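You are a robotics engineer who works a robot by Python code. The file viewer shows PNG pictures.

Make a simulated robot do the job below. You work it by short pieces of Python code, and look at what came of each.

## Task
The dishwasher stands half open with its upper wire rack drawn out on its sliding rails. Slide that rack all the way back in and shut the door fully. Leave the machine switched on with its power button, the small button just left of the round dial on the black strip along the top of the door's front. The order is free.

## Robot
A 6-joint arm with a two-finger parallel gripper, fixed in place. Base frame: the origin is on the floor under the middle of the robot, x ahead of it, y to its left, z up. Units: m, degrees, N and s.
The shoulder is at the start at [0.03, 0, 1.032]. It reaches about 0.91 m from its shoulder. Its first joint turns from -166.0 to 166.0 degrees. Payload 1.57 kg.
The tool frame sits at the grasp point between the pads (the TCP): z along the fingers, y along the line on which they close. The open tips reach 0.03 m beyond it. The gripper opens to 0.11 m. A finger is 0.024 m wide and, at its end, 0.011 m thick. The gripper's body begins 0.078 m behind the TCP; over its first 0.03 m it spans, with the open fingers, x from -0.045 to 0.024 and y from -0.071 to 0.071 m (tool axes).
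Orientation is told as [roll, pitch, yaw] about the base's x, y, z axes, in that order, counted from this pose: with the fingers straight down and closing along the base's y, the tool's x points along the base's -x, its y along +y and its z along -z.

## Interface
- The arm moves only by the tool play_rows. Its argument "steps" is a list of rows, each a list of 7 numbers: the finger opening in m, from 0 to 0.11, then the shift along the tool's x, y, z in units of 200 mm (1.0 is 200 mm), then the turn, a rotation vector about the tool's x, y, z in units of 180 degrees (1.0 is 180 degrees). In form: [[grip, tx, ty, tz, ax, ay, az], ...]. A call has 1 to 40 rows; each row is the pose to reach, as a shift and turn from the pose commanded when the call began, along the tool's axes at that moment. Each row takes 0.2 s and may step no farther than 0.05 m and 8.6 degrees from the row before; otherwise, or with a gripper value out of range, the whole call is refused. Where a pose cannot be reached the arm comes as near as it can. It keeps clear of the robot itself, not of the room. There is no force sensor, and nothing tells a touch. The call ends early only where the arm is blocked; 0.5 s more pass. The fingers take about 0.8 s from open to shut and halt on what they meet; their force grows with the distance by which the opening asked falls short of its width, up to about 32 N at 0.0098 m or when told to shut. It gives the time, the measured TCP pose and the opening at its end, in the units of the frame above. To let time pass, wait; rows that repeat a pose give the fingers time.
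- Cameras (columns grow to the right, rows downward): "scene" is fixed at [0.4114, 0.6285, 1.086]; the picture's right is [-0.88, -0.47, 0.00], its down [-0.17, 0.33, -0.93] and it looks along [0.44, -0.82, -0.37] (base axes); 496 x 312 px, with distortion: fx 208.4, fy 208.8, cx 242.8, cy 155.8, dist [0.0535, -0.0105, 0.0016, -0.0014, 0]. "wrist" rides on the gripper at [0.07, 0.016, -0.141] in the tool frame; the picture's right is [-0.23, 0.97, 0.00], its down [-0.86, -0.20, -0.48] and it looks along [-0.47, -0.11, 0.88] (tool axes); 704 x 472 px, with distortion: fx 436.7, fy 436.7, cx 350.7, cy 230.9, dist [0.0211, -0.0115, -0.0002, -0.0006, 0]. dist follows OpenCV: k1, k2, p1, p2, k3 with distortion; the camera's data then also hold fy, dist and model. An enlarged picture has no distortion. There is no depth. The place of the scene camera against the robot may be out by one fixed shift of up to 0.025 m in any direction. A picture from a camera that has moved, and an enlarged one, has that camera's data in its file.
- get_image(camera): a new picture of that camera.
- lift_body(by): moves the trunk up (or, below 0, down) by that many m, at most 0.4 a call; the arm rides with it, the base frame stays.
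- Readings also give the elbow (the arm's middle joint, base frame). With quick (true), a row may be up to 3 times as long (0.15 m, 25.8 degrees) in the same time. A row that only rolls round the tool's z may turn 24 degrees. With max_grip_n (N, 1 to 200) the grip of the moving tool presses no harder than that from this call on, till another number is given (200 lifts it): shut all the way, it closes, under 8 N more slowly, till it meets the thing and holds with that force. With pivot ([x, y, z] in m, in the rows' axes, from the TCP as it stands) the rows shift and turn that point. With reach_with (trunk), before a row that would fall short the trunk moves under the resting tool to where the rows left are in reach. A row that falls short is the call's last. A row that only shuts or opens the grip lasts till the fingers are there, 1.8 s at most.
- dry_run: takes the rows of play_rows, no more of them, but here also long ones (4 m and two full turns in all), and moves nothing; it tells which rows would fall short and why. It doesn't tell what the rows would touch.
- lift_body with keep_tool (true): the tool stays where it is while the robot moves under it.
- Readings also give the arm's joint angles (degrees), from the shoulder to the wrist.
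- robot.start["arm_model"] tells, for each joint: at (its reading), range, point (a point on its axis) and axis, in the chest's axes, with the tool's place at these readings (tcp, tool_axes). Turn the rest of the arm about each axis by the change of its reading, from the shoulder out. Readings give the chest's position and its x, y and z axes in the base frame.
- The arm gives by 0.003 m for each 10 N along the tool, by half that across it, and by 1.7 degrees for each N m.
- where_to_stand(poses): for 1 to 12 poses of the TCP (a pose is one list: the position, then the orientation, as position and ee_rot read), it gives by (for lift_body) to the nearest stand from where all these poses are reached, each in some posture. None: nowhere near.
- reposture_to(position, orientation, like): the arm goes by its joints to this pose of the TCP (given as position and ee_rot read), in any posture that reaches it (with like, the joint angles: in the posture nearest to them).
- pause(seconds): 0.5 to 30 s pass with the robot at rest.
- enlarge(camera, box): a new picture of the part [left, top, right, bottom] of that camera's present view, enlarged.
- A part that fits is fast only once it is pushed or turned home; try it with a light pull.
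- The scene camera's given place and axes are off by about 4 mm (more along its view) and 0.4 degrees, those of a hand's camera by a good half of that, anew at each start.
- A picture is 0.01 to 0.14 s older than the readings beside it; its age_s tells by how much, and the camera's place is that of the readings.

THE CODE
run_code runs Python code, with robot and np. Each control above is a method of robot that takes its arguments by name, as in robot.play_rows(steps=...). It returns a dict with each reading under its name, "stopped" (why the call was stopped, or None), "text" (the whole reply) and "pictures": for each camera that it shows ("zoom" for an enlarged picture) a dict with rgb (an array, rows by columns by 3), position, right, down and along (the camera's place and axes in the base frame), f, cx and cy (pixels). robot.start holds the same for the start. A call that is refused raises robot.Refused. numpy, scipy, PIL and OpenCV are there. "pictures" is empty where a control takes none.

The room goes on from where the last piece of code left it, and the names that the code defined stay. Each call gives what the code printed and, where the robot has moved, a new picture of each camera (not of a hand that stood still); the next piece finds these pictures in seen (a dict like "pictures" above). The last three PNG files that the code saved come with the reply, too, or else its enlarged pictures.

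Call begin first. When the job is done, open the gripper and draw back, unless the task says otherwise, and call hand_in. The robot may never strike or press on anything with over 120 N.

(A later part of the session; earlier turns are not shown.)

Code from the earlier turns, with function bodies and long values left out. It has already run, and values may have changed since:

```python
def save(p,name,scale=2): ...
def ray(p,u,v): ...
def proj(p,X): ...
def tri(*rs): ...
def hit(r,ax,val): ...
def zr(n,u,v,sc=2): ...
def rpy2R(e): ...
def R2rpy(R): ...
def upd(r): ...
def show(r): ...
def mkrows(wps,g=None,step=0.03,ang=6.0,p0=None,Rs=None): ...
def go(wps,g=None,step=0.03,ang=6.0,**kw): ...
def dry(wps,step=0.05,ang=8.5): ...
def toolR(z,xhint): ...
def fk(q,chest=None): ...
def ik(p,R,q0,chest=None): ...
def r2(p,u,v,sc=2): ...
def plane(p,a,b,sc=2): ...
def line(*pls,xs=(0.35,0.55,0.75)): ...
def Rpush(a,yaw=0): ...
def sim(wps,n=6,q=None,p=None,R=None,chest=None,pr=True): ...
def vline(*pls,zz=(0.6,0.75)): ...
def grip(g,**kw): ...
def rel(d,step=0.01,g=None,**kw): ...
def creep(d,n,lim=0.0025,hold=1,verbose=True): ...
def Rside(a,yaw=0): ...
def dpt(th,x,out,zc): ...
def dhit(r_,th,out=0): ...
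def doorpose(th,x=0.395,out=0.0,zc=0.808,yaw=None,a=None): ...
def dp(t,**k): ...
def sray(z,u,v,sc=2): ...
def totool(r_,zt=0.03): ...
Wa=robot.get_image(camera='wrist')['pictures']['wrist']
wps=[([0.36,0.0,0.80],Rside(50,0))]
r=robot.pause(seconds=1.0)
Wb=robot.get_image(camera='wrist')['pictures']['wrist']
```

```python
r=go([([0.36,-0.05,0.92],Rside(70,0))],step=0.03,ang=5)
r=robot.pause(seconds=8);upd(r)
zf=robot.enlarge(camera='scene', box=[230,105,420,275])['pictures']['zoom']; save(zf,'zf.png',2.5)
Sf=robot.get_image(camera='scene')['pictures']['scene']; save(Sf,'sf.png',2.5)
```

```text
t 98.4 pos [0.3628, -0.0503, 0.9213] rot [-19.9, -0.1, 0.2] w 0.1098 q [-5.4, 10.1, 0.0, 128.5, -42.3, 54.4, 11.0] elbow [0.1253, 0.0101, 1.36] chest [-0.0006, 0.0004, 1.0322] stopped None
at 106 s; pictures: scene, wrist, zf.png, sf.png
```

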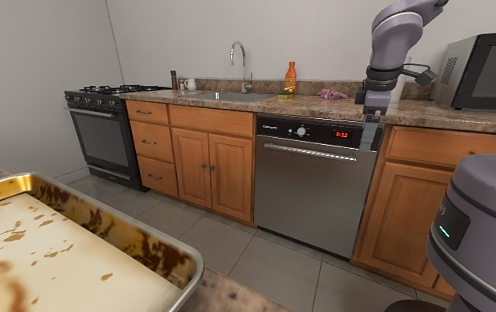

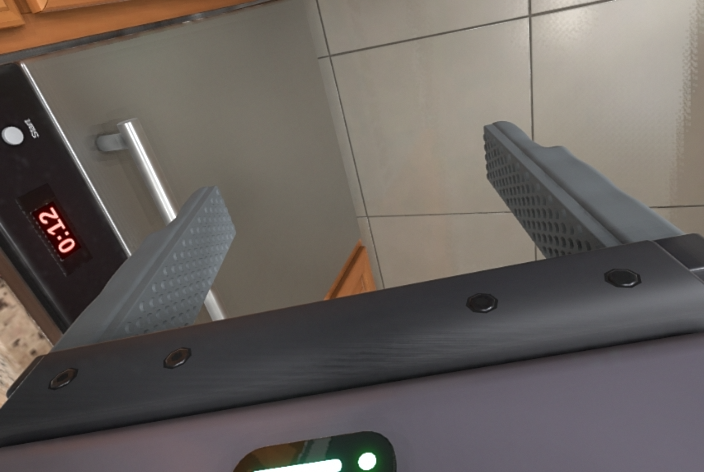

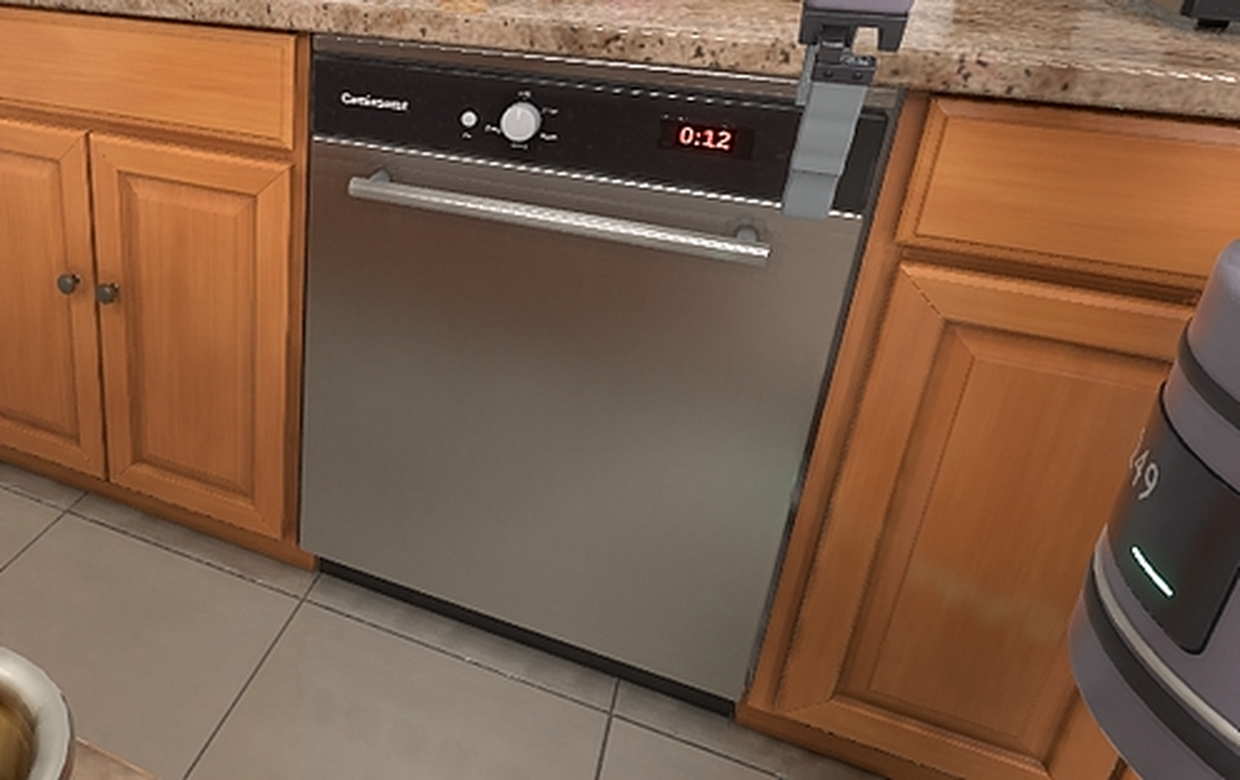

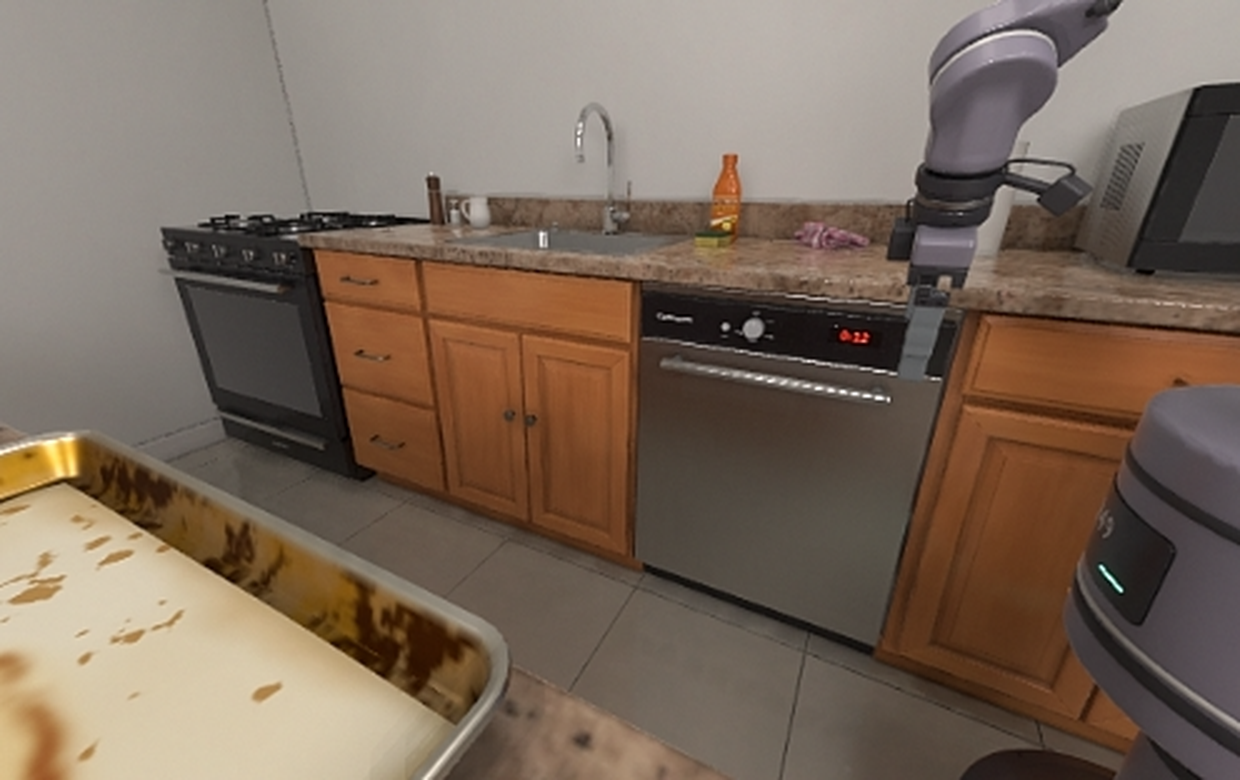

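Request:
hand_in()

```text
Handed in.
```

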